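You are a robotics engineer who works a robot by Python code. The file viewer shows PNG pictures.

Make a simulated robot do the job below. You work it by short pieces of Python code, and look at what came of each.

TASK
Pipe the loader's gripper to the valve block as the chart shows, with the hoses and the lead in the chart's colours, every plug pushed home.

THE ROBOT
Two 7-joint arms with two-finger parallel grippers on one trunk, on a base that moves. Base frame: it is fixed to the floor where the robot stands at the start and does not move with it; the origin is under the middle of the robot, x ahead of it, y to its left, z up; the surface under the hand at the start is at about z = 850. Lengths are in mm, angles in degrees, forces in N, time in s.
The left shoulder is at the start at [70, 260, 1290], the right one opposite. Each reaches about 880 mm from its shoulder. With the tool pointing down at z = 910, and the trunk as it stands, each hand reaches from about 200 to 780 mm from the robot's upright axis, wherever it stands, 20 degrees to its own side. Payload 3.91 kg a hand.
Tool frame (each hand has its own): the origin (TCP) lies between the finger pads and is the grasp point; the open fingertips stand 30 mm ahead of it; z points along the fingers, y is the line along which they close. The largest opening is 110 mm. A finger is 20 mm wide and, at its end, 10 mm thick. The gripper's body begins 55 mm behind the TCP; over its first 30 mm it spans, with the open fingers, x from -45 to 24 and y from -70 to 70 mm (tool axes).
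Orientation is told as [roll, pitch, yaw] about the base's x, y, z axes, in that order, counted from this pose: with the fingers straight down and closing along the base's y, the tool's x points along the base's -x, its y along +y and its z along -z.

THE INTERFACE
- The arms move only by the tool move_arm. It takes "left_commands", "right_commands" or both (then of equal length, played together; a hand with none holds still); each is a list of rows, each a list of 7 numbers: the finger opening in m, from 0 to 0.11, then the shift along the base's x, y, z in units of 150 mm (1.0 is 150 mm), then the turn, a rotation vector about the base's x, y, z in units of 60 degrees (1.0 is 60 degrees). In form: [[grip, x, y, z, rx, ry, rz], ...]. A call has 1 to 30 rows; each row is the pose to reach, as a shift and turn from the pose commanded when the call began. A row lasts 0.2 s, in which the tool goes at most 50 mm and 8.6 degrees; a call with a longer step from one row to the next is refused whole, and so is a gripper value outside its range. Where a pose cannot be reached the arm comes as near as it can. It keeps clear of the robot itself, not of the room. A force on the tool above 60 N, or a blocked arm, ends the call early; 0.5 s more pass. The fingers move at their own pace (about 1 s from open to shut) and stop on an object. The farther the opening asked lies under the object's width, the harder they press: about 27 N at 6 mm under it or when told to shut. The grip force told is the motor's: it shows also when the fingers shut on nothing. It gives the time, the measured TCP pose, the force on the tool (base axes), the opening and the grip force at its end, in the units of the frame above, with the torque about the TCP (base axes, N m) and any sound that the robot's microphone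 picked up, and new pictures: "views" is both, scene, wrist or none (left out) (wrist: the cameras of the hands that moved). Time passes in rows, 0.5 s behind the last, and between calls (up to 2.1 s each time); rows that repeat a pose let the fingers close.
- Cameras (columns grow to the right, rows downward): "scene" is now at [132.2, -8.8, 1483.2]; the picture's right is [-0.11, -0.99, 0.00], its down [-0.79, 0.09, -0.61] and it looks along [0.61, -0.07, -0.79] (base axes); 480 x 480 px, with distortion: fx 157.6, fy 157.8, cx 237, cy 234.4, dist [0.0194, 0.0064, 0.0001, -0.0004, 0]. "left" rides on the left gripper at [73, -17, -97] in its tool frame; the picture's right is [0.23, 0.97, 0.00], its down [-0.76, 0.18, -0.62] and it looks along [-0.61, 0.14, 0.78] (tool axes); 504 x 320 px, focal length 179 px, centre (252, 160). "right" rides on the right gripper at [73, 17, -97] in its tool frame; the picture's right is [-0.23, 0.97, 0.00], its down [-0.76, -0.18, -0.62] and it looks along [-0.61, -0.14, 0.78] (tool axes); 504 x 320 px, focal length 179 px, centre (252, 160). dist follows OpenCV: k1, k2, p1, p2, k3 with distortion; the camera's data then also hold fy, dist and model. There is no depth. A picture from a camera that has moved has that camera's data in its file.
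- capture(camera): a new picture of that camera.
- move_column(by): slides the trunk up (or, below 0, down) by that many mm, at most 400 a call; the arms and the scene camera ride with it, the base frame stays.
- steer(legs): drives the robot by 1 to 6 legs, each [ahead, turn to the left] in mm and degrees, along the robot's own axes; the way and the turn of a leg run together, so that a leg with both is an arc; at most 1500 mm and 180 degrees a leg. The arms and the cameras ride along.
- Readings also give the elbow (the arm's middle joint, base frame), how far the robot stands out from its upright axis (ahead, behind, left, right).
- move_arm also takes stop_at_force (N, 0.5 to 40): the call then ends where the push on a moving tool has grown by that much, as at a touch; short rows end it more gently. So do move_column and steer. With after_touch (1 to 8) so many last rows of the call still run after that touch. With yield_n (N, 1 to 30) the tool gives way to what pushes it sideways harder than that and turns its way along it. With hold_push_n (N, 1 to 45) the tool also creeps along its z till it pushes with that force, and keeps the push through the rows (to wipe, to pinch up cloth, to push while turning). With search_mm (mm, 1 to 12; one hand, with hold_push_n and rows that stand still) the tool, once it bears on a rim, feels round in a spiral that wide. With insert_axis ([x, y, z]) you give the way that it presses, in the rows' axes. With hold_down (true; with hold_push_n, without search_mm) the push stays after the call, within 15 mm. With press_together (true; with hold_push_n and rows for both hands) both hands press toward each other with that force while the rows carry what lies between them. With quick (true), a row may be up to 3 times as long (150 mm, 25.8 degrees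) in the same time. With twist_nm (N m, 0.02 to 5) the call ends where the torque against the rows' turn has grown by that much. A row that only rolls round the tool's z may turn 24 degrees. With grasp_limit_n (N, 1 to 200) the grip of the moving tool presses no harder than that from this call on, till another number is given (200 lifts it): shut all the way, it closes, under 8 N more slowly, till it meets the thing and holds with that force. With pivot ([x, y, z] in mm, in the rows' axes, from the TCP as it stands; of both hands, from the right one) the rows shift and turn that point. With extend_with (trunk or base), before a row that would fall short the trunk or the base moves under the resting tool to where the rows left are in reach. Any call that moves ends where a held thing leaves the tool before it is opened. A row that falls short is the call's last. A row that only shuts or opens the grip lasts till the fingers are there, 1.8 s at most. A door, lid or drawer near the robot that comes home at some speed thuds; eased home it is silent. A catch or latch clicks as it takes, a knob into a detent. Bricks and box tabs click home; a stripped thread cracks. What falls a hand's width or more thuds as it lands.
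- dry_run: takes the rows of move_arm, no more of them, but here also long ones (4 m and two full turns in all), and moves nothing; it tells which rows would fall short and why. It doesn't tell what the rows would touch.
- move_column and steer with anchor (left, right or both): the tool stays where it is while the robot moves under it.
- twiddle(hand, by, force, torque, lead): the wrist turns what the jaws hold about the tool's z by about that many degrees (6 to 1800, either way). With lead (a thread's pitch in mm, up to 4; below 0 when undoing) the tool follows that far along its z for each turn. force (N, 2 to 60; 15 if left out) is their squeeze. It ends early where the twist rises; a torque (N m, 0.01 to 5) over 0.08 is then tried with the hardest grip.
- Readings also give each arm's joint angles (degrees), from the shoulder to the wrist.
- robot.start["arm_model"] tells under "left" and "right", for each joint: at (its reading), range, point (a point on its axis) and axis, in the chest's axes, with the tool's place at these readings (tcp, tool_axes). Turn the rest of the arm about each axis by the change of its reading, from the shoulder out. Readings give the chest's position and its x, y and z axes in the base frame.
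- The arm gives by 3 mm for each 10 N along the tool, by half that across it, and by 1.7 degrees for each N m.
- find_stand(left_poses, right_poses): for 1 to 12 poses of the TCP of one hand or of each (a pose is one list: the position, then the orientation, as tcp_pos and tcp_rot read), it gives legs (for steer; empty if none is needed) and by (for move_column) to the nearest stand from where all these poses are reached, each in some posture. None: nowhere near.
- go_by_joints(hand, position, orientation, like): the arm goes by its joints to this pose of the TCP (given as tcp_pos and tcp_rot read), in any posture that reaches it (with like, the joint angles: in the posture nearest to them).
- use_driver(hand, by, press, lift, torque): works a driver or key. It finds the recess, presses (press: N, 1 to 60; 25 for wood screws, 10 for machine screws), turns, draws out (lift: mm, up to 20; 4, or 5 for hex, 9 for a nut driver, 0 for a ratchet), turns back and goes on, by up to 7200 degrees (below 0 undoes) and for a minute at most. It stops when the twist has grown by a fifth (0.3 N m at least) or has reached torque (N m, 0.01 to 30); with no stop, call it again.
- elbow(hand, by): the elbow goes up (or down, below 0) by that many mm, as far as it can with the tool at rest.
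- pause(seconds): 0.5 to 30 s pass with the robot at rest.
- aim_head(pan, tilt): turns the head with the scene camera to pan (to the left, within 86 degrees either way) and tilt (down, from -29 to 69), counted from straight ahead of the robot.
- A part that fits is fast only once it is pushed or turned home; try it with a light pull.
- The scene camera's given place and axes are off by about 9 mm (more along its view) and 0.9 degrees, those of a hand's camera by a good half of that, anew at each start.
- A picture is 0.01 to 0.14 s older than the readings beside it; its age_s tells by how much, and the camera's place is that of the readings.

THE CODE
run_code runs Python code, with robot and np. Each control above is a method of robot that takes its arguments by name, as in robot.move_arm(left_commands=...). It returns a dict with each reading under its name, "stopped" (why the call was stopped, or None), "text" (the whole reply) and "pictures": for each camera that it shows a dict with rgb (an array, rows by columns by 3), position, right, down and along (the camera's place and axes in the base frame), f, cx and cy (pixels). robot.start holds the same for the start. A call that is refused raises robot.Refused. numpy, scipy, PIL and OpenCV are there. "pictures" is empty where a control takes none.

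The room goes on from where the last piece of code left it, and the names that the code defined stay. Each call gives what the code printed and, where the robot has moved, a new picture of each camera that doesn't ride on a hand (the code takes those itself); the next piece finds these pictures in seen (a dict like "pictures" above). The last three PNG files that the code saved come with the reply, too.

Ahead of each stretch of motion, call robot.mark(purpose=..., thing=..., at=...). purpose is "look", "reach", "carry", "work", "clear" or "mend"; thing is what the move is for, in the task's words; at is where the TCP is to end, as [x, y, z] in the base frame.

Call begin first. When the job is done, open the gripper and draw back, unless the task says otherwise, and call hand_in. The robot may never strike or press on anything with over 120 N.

Request:
begin()

```text
The code runs in /workdir/runs/start0.
time_s: 0.0
left_tcp_pos: [480.0, 312.6, 1202.0]
left_tcp_rot: [0.1, 0.0, 0.0]
left_wrist_force: [-0.7, 0.7, -0.3]
left_moment: [0.0, -0.01, 0.0]
left_opening: 109.8
left_gripper_force: 0.1
left_joint angles: [128.6, 41.4, -113.1, 110.8, -83.6, 27.6, 155.0]
left_elbow: [314.0, 489.6, 1464.8]
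right_tcp_pos: [354.1, -153.4, 1224.9]
right_tcp_rot: [0.1, -0.2, -0.1]
right_wrist_force: [-0.5, -0.5, 0.0]
right_moment: [0.02, -0.02, 0.01]
right_opening: 110.0
right_gripper_force: 0.0
right_joint angles: [134.5, 26.1, -99.5, 135.1, -67.3, 35.1, -157.1]
right_elbow: [322.6, -399.4, 1534.3]
trunk travel left (down, up): [-800.0, 140.0]
robot x, y, heading: [2.1, 2.2, 0.1]
stands out: [531.0, 284.0, 565.0, 468.0]
chest position: [-0.3, -0.4, 1289.9]
chest axes: [[1.0, 0.0, -0.0002], [0.0, 1.0, -0.0001], [0.0002, 0.0001, 1.0]]
head pan, tilt: [-6.2, 52.4]
at 0 s; pictures: scene
```

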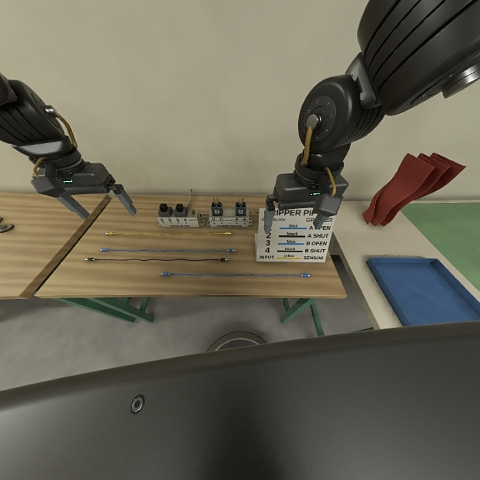

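```python
from PIL import Image
import cv2, json
print(robot.start.keys())
def sv(p,name,s=2,crop=None):
    im=p['rgb']
    if crop: im=im[crop[1]:crop[3],crop[0]:crop[2]]
    im=cv2.resize(np.ascontiguousarray(im),None,fx=s,fy=s,interpolation=cv2.INTER_CUBIC)
    Image.fromarray(im).save(name)
S=robot.capture(camera='scene'); print(S.keys())
S=S['pictures']['scene']
L=robot.capture(camera='left')['pictures']['left']
R=robot.capture(camera='right')['pictures']['right']
for p in (S,L,R): print({k:v for k,v in p.items() if k!='rgb'})
sv(S,'s.png',5,(70,170,350,310)); sv(L,'l.png',3); sv(R,'r.png',3)
print(robot.start['arm_model'])
```

```text
dict_keys(['stopped', 'text', 'time_s', 'left_tcp_pos', 'left_tcp_rot', 'left_wrist_force', 'left_moment', 'left_opening', 'left_gripper_force', 'left_joint angles', 'left_elbow', 'right_tcp_pos', 'right_tcp_rot', 'right_wrist_force', 'right_moment', 'right_opening', 'right_gripper_force', 'right_joint angles', 'right_elbow', 'trunk travel left (down, up)', 'robot x, y, heading', 'stands out', 'chest position', 'chest axes', 'head pan, tilt', 'pictures', 'arm_model'])
dict_keys(['stopped', 'text', 'taken', 'pictures'])
{'position': array([ 132.2,   -8.8, 1483.2]), 'right': array([-1.078e-01, -9.942e-01,  1.000e-04]), 'down': array([-0.7878,  0.0854, -0.61  ]), 'along': array([ 0.6065, -0.0658, -0.7924]), 'f': 157.6, 'cx': 237.0, 'cy': 234.4, 'fy': 157.8, 'dist': array([ 0.0194,  0.0064,  0.0001, -0.0004,  0.    ]), 'model': 'radial', 'age_s': 0.041}
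{'position': array([ 408. ,  294. , 1299.8]), 'right': array([-0.2268,  0.974 ,  0.001 ]), 'down': array([0.7613, 0.1767, 0.6239]), 'along': array([ 0.6075,  0.1423, -0.7815]), 'f': 179.1, 'cx': 252.0, 'cy': 160.0, 'age_s': 0.036}
{'position': array([ 282.1, -137. , 1322.8]), 'right': array([0.228 , 0.9736, 0.0027]), 'down': array([ 0.7595, -0.1796,  0.6252]), 'along': array([ 0.6093, -0.1405, -0.7804]), 'f': 179.1, 'cx': 252.0, 'cy': 160.0, 'age_s': 0.03}
{'left': {'at': [128.63, 41.42, -113.15, 110.76, -83.65, 27.61, 155.01], 'range': [[-66.0, 170.0], [-23.0, 147.0], [-147.0, 147.0], [2.0, 144.0], [-84.0, 84.0], [-115.0, 115.0], [-172.0, 172.0]], 'point': [[69.8, 187.7, 0.1], [69.8, 260.1, 0.1], [136.3, 335.2, 53.3], [313.8, 489.0, 179.5], [446.9, 296.6, 171.2], [479.5, 311.8, 102.5], [479.5, 311.8, 47.5]], 'axis': [[0.0, -1.0, -0.0001], [-0.6244, -0.0001, 0.7811], [-0.5857, -0.6616, -0.4683], [0.371, 0.2948, -0.8806], [-0.8031, -0.3743, -0.4636], [-0.4224, 0.9064, -0.0001], [-0.0002, 0.0, 1.0]], 'slides': [False, False, False, False, False, False, False], 'tcp': [479.5, 311.8, -87.5], 'tool_axes': [[-1.0, 0.0, -0.0002], [0.0, 1.0, 0.0], [0.0002, 0.0, -1.0]]}, 'right': {'at': [134.52, 26.1, -99.52, 135.1, -67.27, 35.07, -157.13], 'range': [[-66.0, 170.0], [-23.0, 147.0], [-147.0, 147.0], [2.0, 144.0], [-84.0, 84.0], [-115.0, 115.0], [-172.0, 172.0]], 'point': [[69.8, -187.9, 0.1], [69.8, -260.2, 0.1], [142.5, -310.2, 71.6], [325.2, -399.3, 244.1], [313.0, -172.1, 189.0], [354.2, -154.6, 125.7], [354.3, -154.5, 70.7]], 'axis': [[0.0, -1.0, -0.0001], [0.7013, 0.0, -0.7129], [0.6401, -0.4401, 0.6297], [-0.6397, 0.1485, 0.7541], [0.7532, 0.3167, 0.5766], [-0.3885, 0.9214, 0.0014], [0.0017, 0.0023, -1.0]], 'slides': [False, False, False, False, False, False, False], 'tcp':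 [354.5, -154.2, -64.3], 'tool_axes': [[-1.0, 0.0001, -0.0017], [0.0001, 1.0, 0.0023], [0.0017, 0.0023, -1.0]]}}
at 0 s; pictures: s.png, l.png, r.png
```

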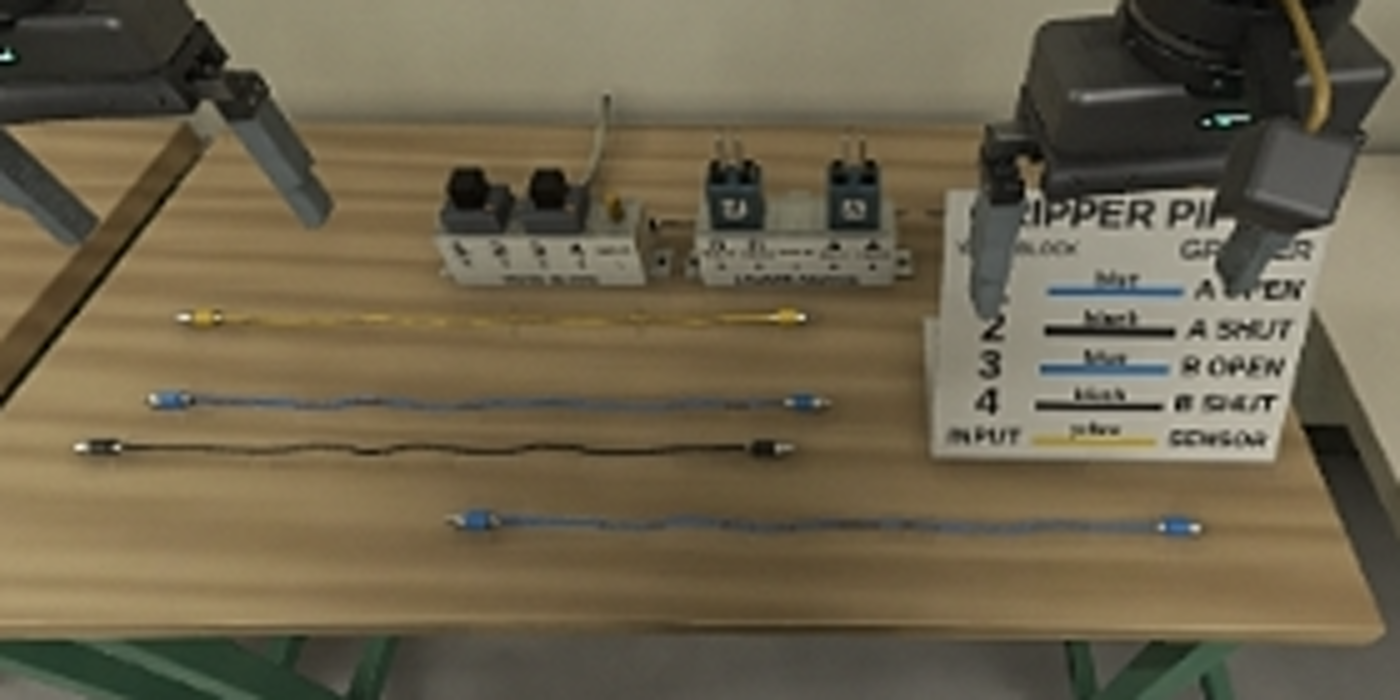

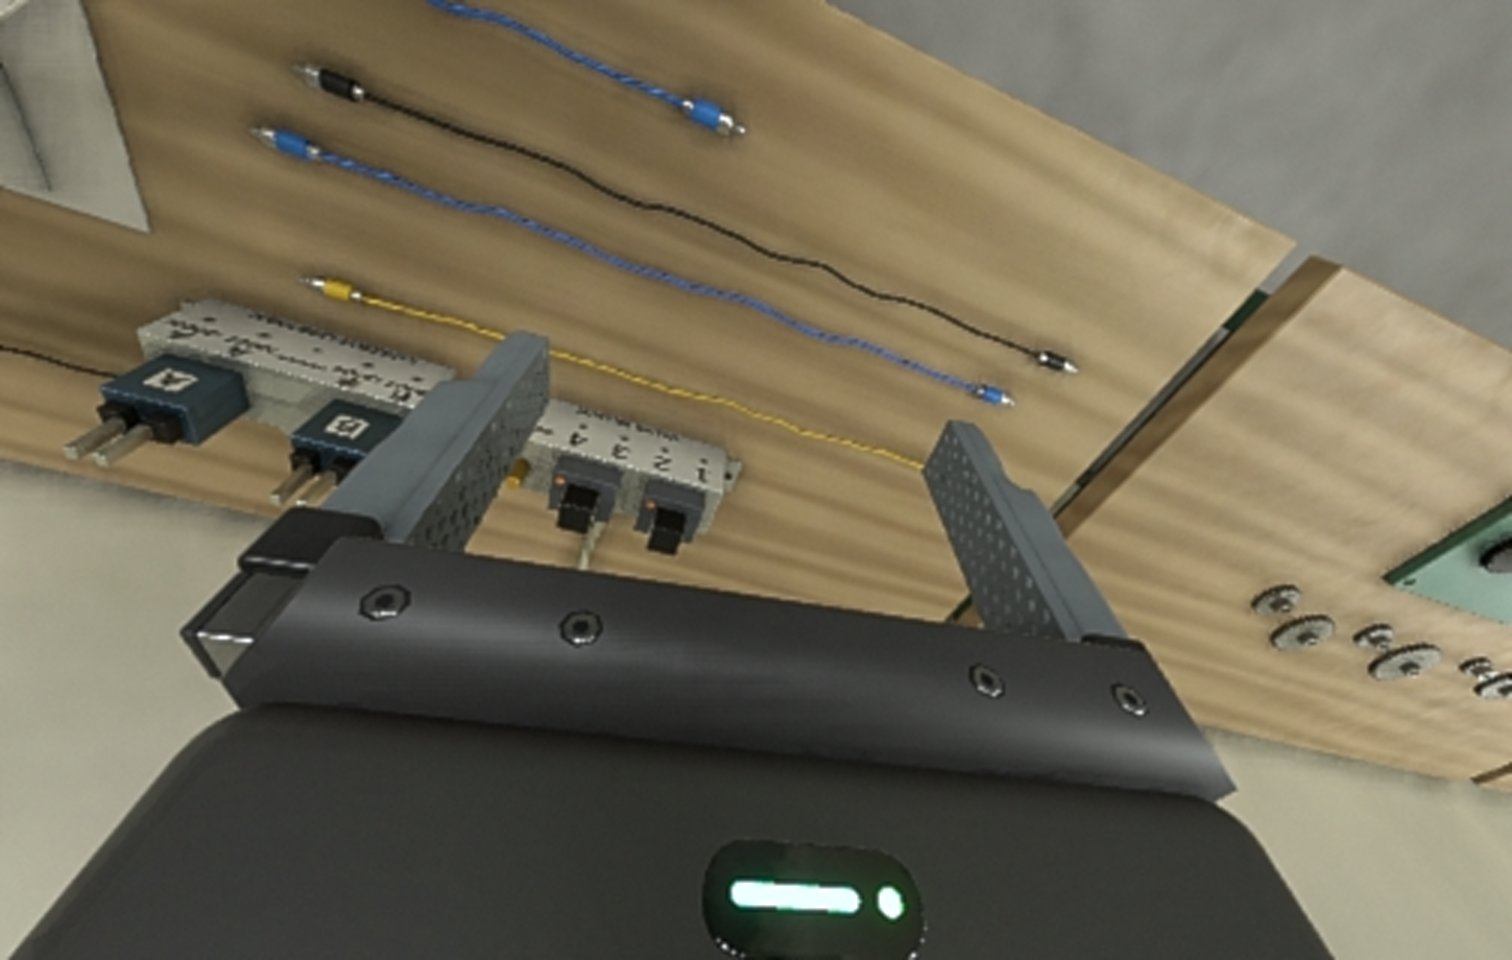

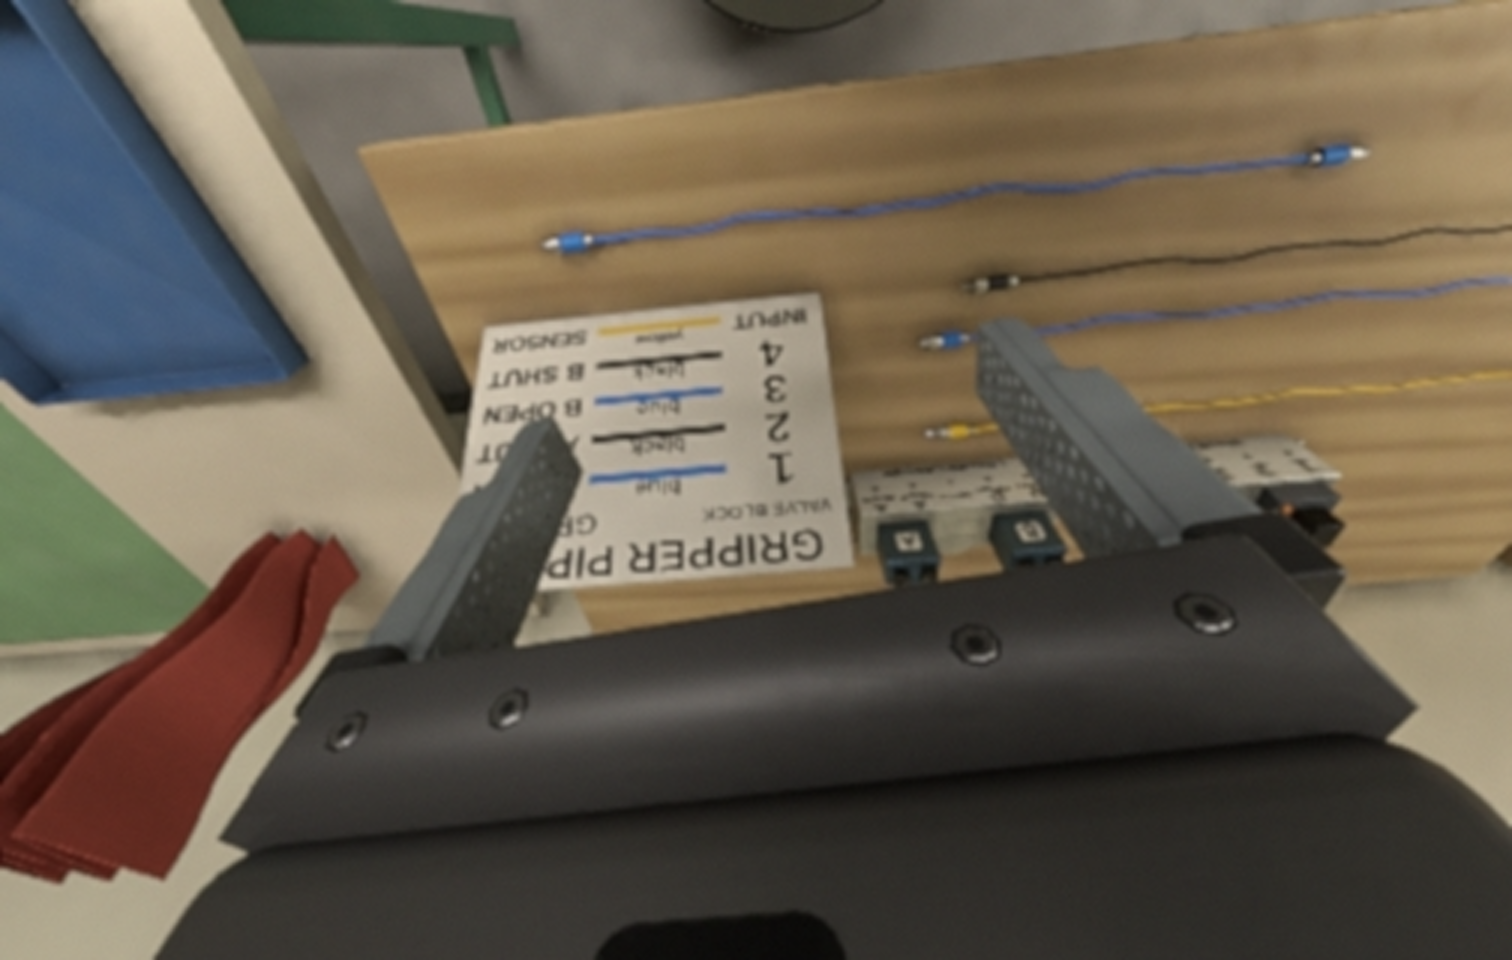

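```python
def cap(cam,n=8):
    ps=[robot.capture(camera=cam)['pictures'][cam] for _ in range(n)]
    p=dict(ps[-1]); p['rgb']=np.clip(np.mean([q['rgb'].astype(float) for q in ps],0),0,255).round().astype(np.uint8)
    p['cam']=cam
    return p
def ray(p,u,v):
    x=(u-p['cx'])/p['f']; y=(v-p['cy'])/p.get('fy',p['f'])
    if 'dist' in p:
        K=np.array([[p['f'],0,p['cx']],[0,p['fy'],p['cy']],[0,0,1.]])
        x,y=cv2.undistortPoints(np.array([[[u,v]]],float),K,np.array(p['dist']))[0,0]
    d=np.array(p['right'])*x+np.array(p['down'])*y+np.array(p['along'])
    return np.array(p['position'],float),d/np.linalg.norm(d)
def onz(p,u,v,z):
    o,d=ray(p,u,v); return o+d*(z-o[2])/d[2]
def proj(p,P):
    d=np.array(P,float)-p['position']; x=d@p['right']/(d@p['along']); y=d@p['down']/(d@p['along'])
    if 'dist' in p:
        k1,k2,p1,p2,k3=p['dist']; r=x*x+y*y; s=1+k1*r+k2*r*r+k3*r**3
        x,y=x*s+2*p1*x*y+p2*(r+2*x*x), y*s+p1*(r+2*y*y)+2*p2*x*y
    return np.array([x*p['f']+p['cx'],y*p.get('fy',p['f'])+p['cy']])
def tri(*obs):
    A=np.zeros((3,3));b=np.zeros(3)
    for p,u,v in obs:
        o,d=ray(p,u,v);M=np.eye(3)-np.outer(d,d);A+=M;b+=M@o
    P=np.linalg.solve(A,b)
    return P,[np.round(proj(p,P)-(u,v),1) for p,u,v in obs]
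def zoom(p,name,crop,s=8,rot=False,grid=10,gain=1.0):
    x0,y0,x1,y1=crop
    im=p['rgb'][y0:y1,x0:x1]
    im=cv2.resize(np.ascontiguousarray(im),None,fx=s,fy=s,interpolation=cv2.INTER_LANCZOS4)
    if gain!=1: im=np.clip(255*(im/255.)**(1/gain),0,255).astype(np.uint8)
    if rot: im=np.ascontiguousarray(im[::-1,::-1])
    H,W=im.shape[:2]
    if grid:
      for u in range(-(-x0//grid)*grid,x1,grid):
        X=int((u-x0+.5)*s); X=W-1-X if rot else X
        cv2.line(im,(X,0),(X,8),(255,0,0),1); cv2.putText(im,str(u),(X-12,20),0,.4,(255,0,0),1)
      for v in range(-(-y0//grid)*grid,y1,grid):
        Y=int((v-y0+.5)*s); Y=H-1-Y if rot else Y
        cv2.line(im,(0,Y),(8,Y),(255,0,0),1); cv2.putText(im,str(v),(10,Y+4),0,.4,(255,0,0),1)
    Image.fromarray(im).save(name)
S0=cap('scene');L0=cap('left');R0=cap('right')
zoom(S0,'s.png',(150,180,280,240),11)
zoom(L0,'l.png',(0,80,260,200),6,rot=True)
zoom(R0,'r.png',(270,130,460,210),8,rot=True)
```

```text
at 0 s; pictures: s.png, l.png, r.png
```

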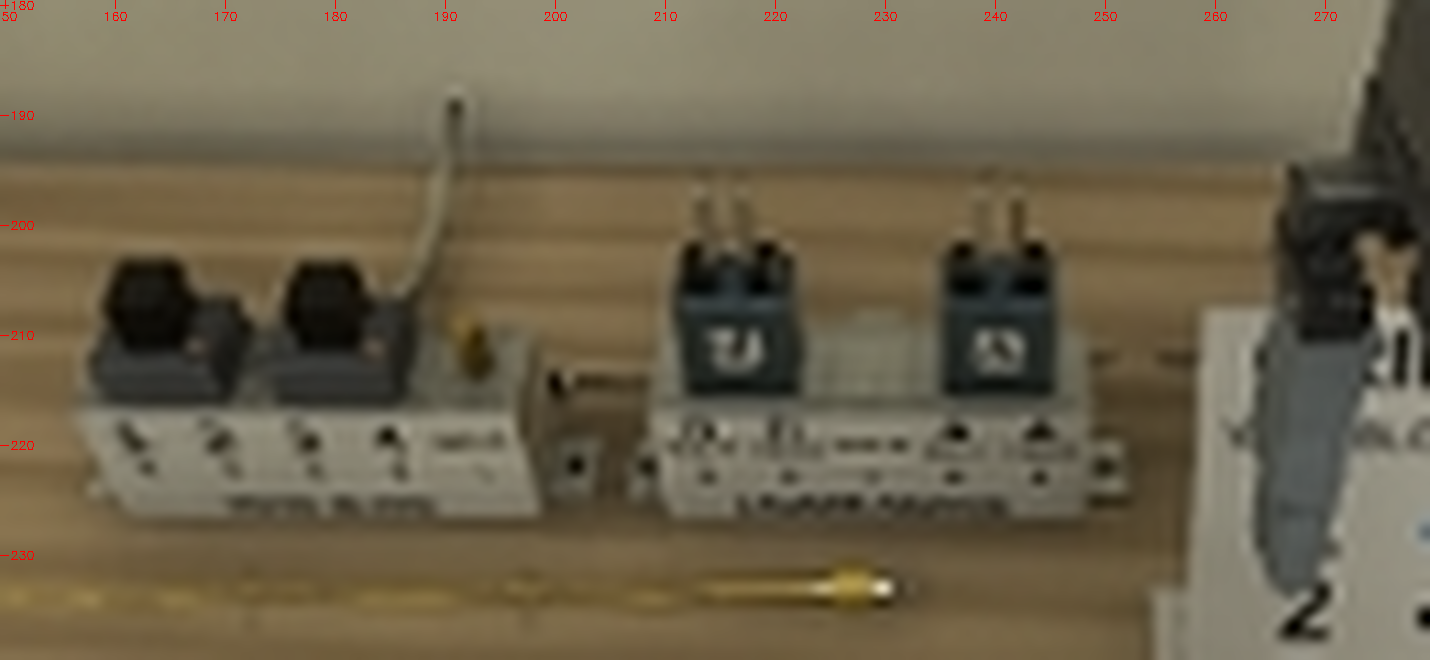

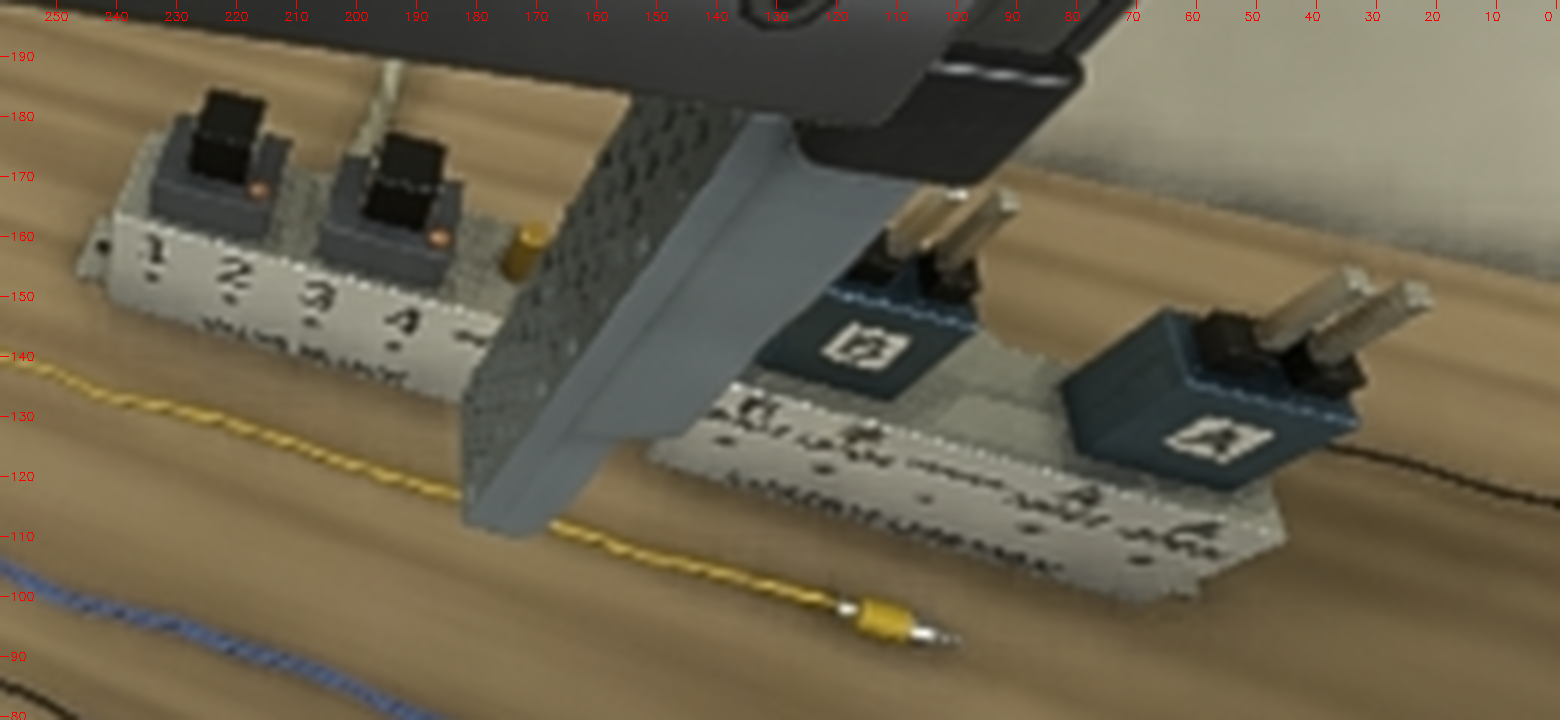

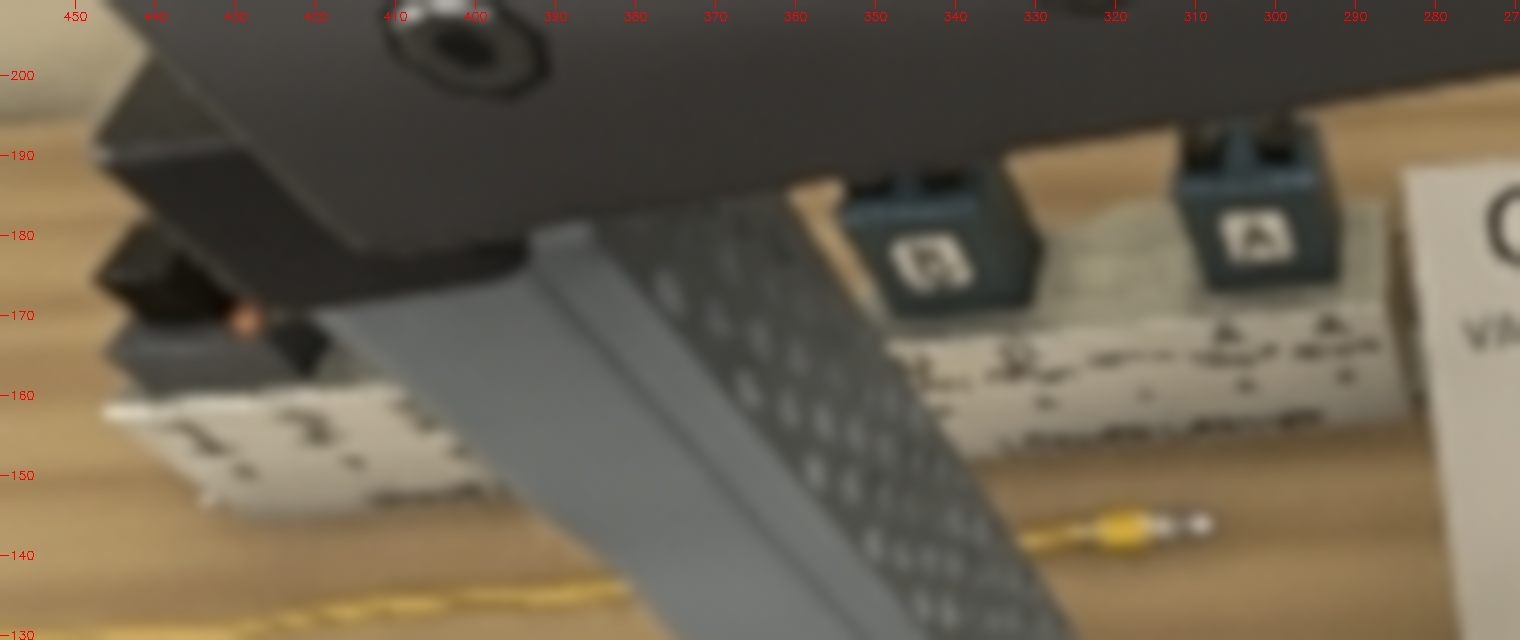

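```python
def zp(crop,s,X,Y,rot=False):
    x0,y0,x1,y1=crop
    if rot: return (x1-X/s-.5, y1-Y/s-.5)
    return (x0+X/s-.5,y0+Y/s-.5)
cs=(150,180,280,240);cl=(0,80,260,200);cr=(270,130,460,210)
s_=lambda X,Y:(S0,*zp(cs,11,X,Y)); l_=lambda X,Y:(L0,*zp(cl,6,X,Y,True)); r_=lambda X,Y:(R0,*zp(cr,8,X,Y,True))
H={'1':(s_(147,468),l_(152,276),r_(245,471)),'2':(s_(233,470),l_(231,299),r_(352,462)),'3':(s_(316,471),l_(311,322)),'4':(s_(401,472),l_(393,346)),
'g1':(s_(708,476),l_(725,441)),'g2':(s_(790,477),l_(824,469),r_(1046,403)),'g3':(s_(873,477),l_(925,498),r_(1146,394)),'g4':(s_(955,477),l_(1031,528),r_(1245,385)),'g5':(s_(1040,478),l_(1140,560),r_(1346,376)),
'yelR':(s_(850,588),l_(885,620),r_(1120,528))}
for k,o in H.items():
    P,e=tri(*o);print(k,P.round(1),e)
zoom(S0,'s.png',(75,220,325,300),6)
zoom(L0,'l.png',(70,0,380,150),5,rot=True)
zoom(R0,'r.png',(170,35,504,150),5,rot=True)
```

```text
1 [717.1 313.3 880.7] [array([-0.8, -0.5]), array([-0. , -1.4]), array([-1.2,  0.6])]
2 [712.1 274.4 880.7] [array([-0.9, -0.6]), array([-0.1, -1.4]), array([-1.3,  0.5])]
3 [718.9 236.3 867.5] [array([ 0.1, -0.5]), array([ 0.4, -0.8])]
4 [715.3 196.9 865.8] [array([ 0.1, -0.4]), array([ 0.4, -0.7])]
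g1 [696.6  51.5 866.7] [array([ 0.1, -0.5]), array([ 0.5, -0.9])]
g2 [683.4  17.3 877.2] [array([-0.9, -0.6]), array([-0.1, -1.6]), array([-1.3,  0.4])]
g3 [679.2 -21.4 876.9] [array([-0.9, -0.5]), array([-0.1, -1.5]), array([-1.2,  0.4])]
g4 [674.6 -60.  877.1] [array([-0.8, -0.5]), array([-0.1, -1.5]), array([-1.1,  0.4])]
g5 [670.9 -99.8 875.7] [array([-0.8, -0.5]), array([-0.1, -1.3]), array([-1.1,  0.3])]
yelR [630.2  -6.  857.1] [array([-0.9, -0.6]), array([-0.2, -1.6]), array([-1.4,  0.3])]
at 0 s; pictures: s.png, l.png, r.png
```

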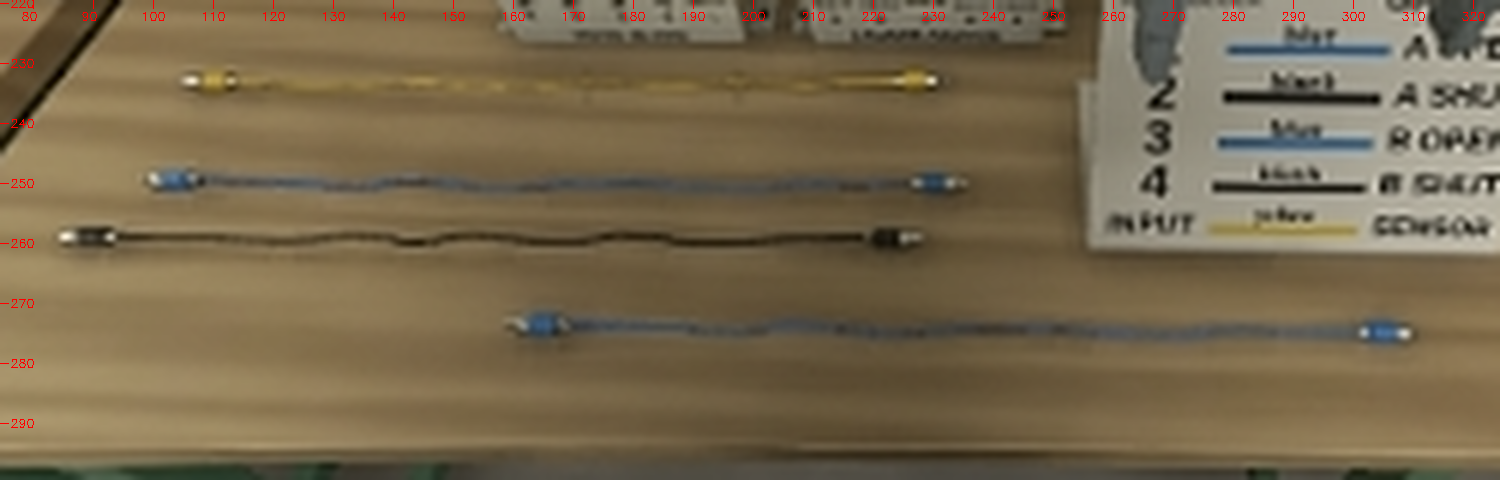

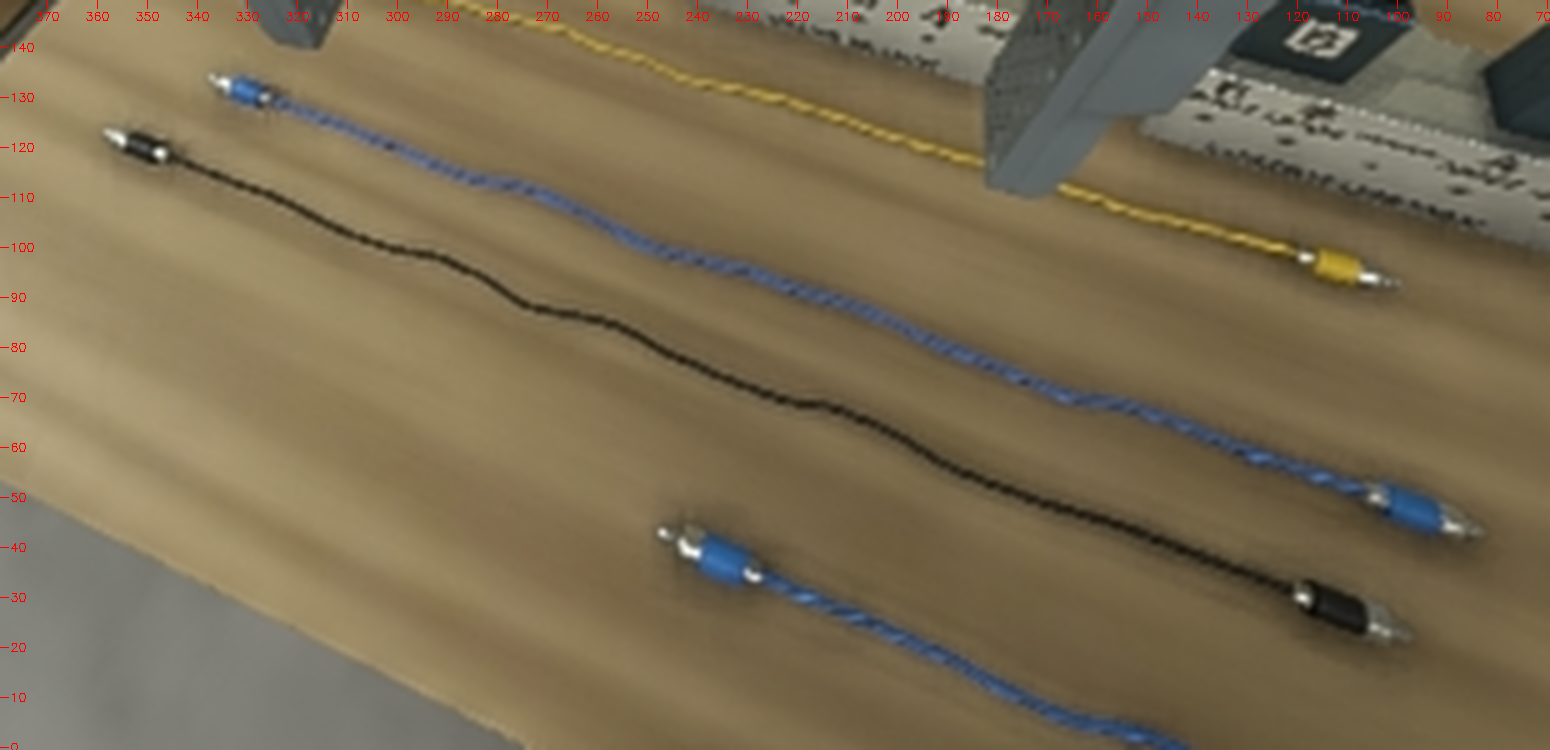

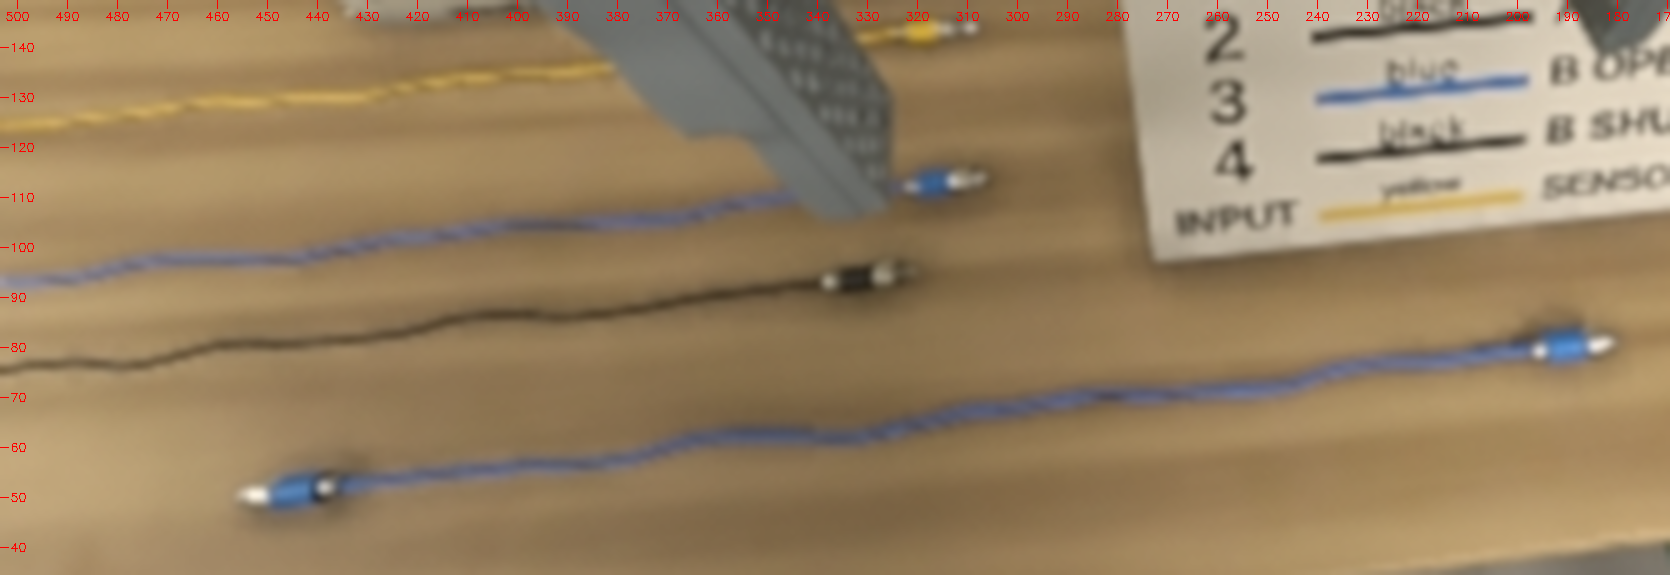

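```python
cs2=(75,220,325,300);cl2=(70,0,380,150);cr2=(170,35,504,150)
s2=lambda X,Y:(S0,*zp(cs2,6,X,Y)); l2=lambda X,Y:(L0,*zp(cl2,5,X,Y,True)); r2=lambda X,Y:(R0,*zp(cr2,5,X,Y,True))
PL={'blue1L':(s2(174,180),l2(245,90)),'blue1R':(s2(933,182),l2(1413,509),r2(933,183)),'blackL':(s2(92,236),l2(141,146)),'blackR':(s2(887,238),l2(1338,608),r2(855,277)),
'blue2L':(s2(541,324),l2(724,560),r2(291,492)),'blue2R':(s2(1386,332),r2(1567,347))}
for k,o in PL.items():
    P,e=tri(*o);print(k,P.round(1),e,[onz(*q,857).round(1) for q in o])
print('yelL',onz(*s2(213,80),857))
print('hidden black',onz(*s_(560,383),857),onz(*s_(640,383),853),onz(*s_(1100,358),853),onz(*s_(1180,358),853))
print(onz(*l_(1340,447),853),onz(*l_(1555,502),853))
print('chart bl',tri(s2(1088,247),r2(1153,261)))
print('chart tl',tri(s_(1203,311),r_(1403,168)))
print('block corners',tri(s_(78,407),l_(115,212),r_(103,408)),tri(s_(1090,408),l_(1285,540),r_(1388,300)))
print('A top', tri(s_(985,200),l_(1355,280)),tri(s_(1020,200),l_(1415,293)))
print('valve top',tri(s_(150,262),l_(235,92)))
print('table',[onz(S0,u,v,850).round() for u,v in [(346,297),(36,297),(240,194),(108,195),(300,194)]])
zoom(S0,'s.png',(230,170,400,310),8)
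zoom(L0,'l.png',(0,0,130,170),6,rot=True,gain=1.3)
zoom(R0,'r.png',(100,80,300,230),6,rot=True)
```

```text
blue1L [617.  588.6 822.3] [array([ 0.3, -0.2]), array([ 0.5, -0.2])] [array([590.7, 558.4, 857. ]), array([602.6, 566.2, 857. ])]
blue1R [527.8 -13.4 855.6] [array([-1.2, -0.3]), array([-0.6, -2.1]), array([-1.8,  1.1])] [array([524.8, -18.6, 857. ]), array([531.2, -12.4, 857. ]), array([525. ,  -8.9, 857. ])]
blackL [570.2 629.2 822. ] [array([ 0.3, -0.1]), array([ 0.4, -0.1])] [array([546.7, 596.4, 857. ]), array([558.8, 603.8, 857. ])]
blackR [483.7  25.5 855.5] [array([-1.4, -0.5]), array([-0.7, -2.6]), array([-2.3,  1.1])] [array([479.8,  19.4, 857. ]), array([487.6,  26.7, 857. ]), array([481.6,  30.6, 857. ])]
blue2L [442.5 267.5 857.1] [array([-1. , -0.7]), array([ 0.5, -3.1]), array([-3.2,  1.7])] [array([438.9, 262.7, 857. ]), array([447.8, 267.4, 857. ]), array([440.5, 273.2, 857. ])]
blue2R [ 358.7 -302.5  889.4] [array([-1. , -0.3]), array([-1.6, -0.4])] [array([ 369.4, -322. ,  857. ]), array([ 366.3, -311.4,  857. ])]
yelL [689.36966689 566.17390727 857.        ]
hidden black [773.01415756 125.90964386 857.        ] [772.80582596  86.46626802 853.        ] [ 765.5221581  -148.69570802  853.        ] [ 761.06388569 -189.61407156  853.        ]
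[ 769.55880191 -232.50103085  853.        ] [ 760.21510656 -311.70166581  853.        ]
chart bl (array([ 442.6768437 , -121.99287619,  885.85813069]), [array([-0.2, -0.3]), array([-0.4, -0.4])])
chart tl (array([ 551.50764183, -134.99605439, 1084.57072083]), [array([ 0. , -0.1]), array([-0. , -0.2])])
block corners (array([721.40748444, 332.70990156, 918.93598875]), [array([-1.4, -0.5]), array([-0.6, -1.3]), array([-1.8,  0.4])]) (array([ 671.34144402, -121.85745767,  914.76760851]), [array([-0.7,  0.2]), array([-0.7,  0. ]), array([-0.9,  0.2])])
A top (array([ 710.73214373,  -81.15927126, 1009.39532459]), [array([ 0. , -0.6]), array([ 0.7, -1.4])]) (array([ 707.4828743 ,  -95.57795593, 1010.85488875]), [array([ 0. , -0.7]), array([ 0.8, -1.4])])
valve top (array([775.32770268, 291.51528773, 953.83832995]), [array([-0. , -0.7]), array([ 0.4, -1.2])])
table [array([ 270., -445.,  850.]), array([404., 718., 850.]), array([ 934., -115.,  850.]), array([1006.,  693.,  850.]), array([ 892., -489.,  850.])]
at 0 s; pictures: s.png, l.png, r.png
```

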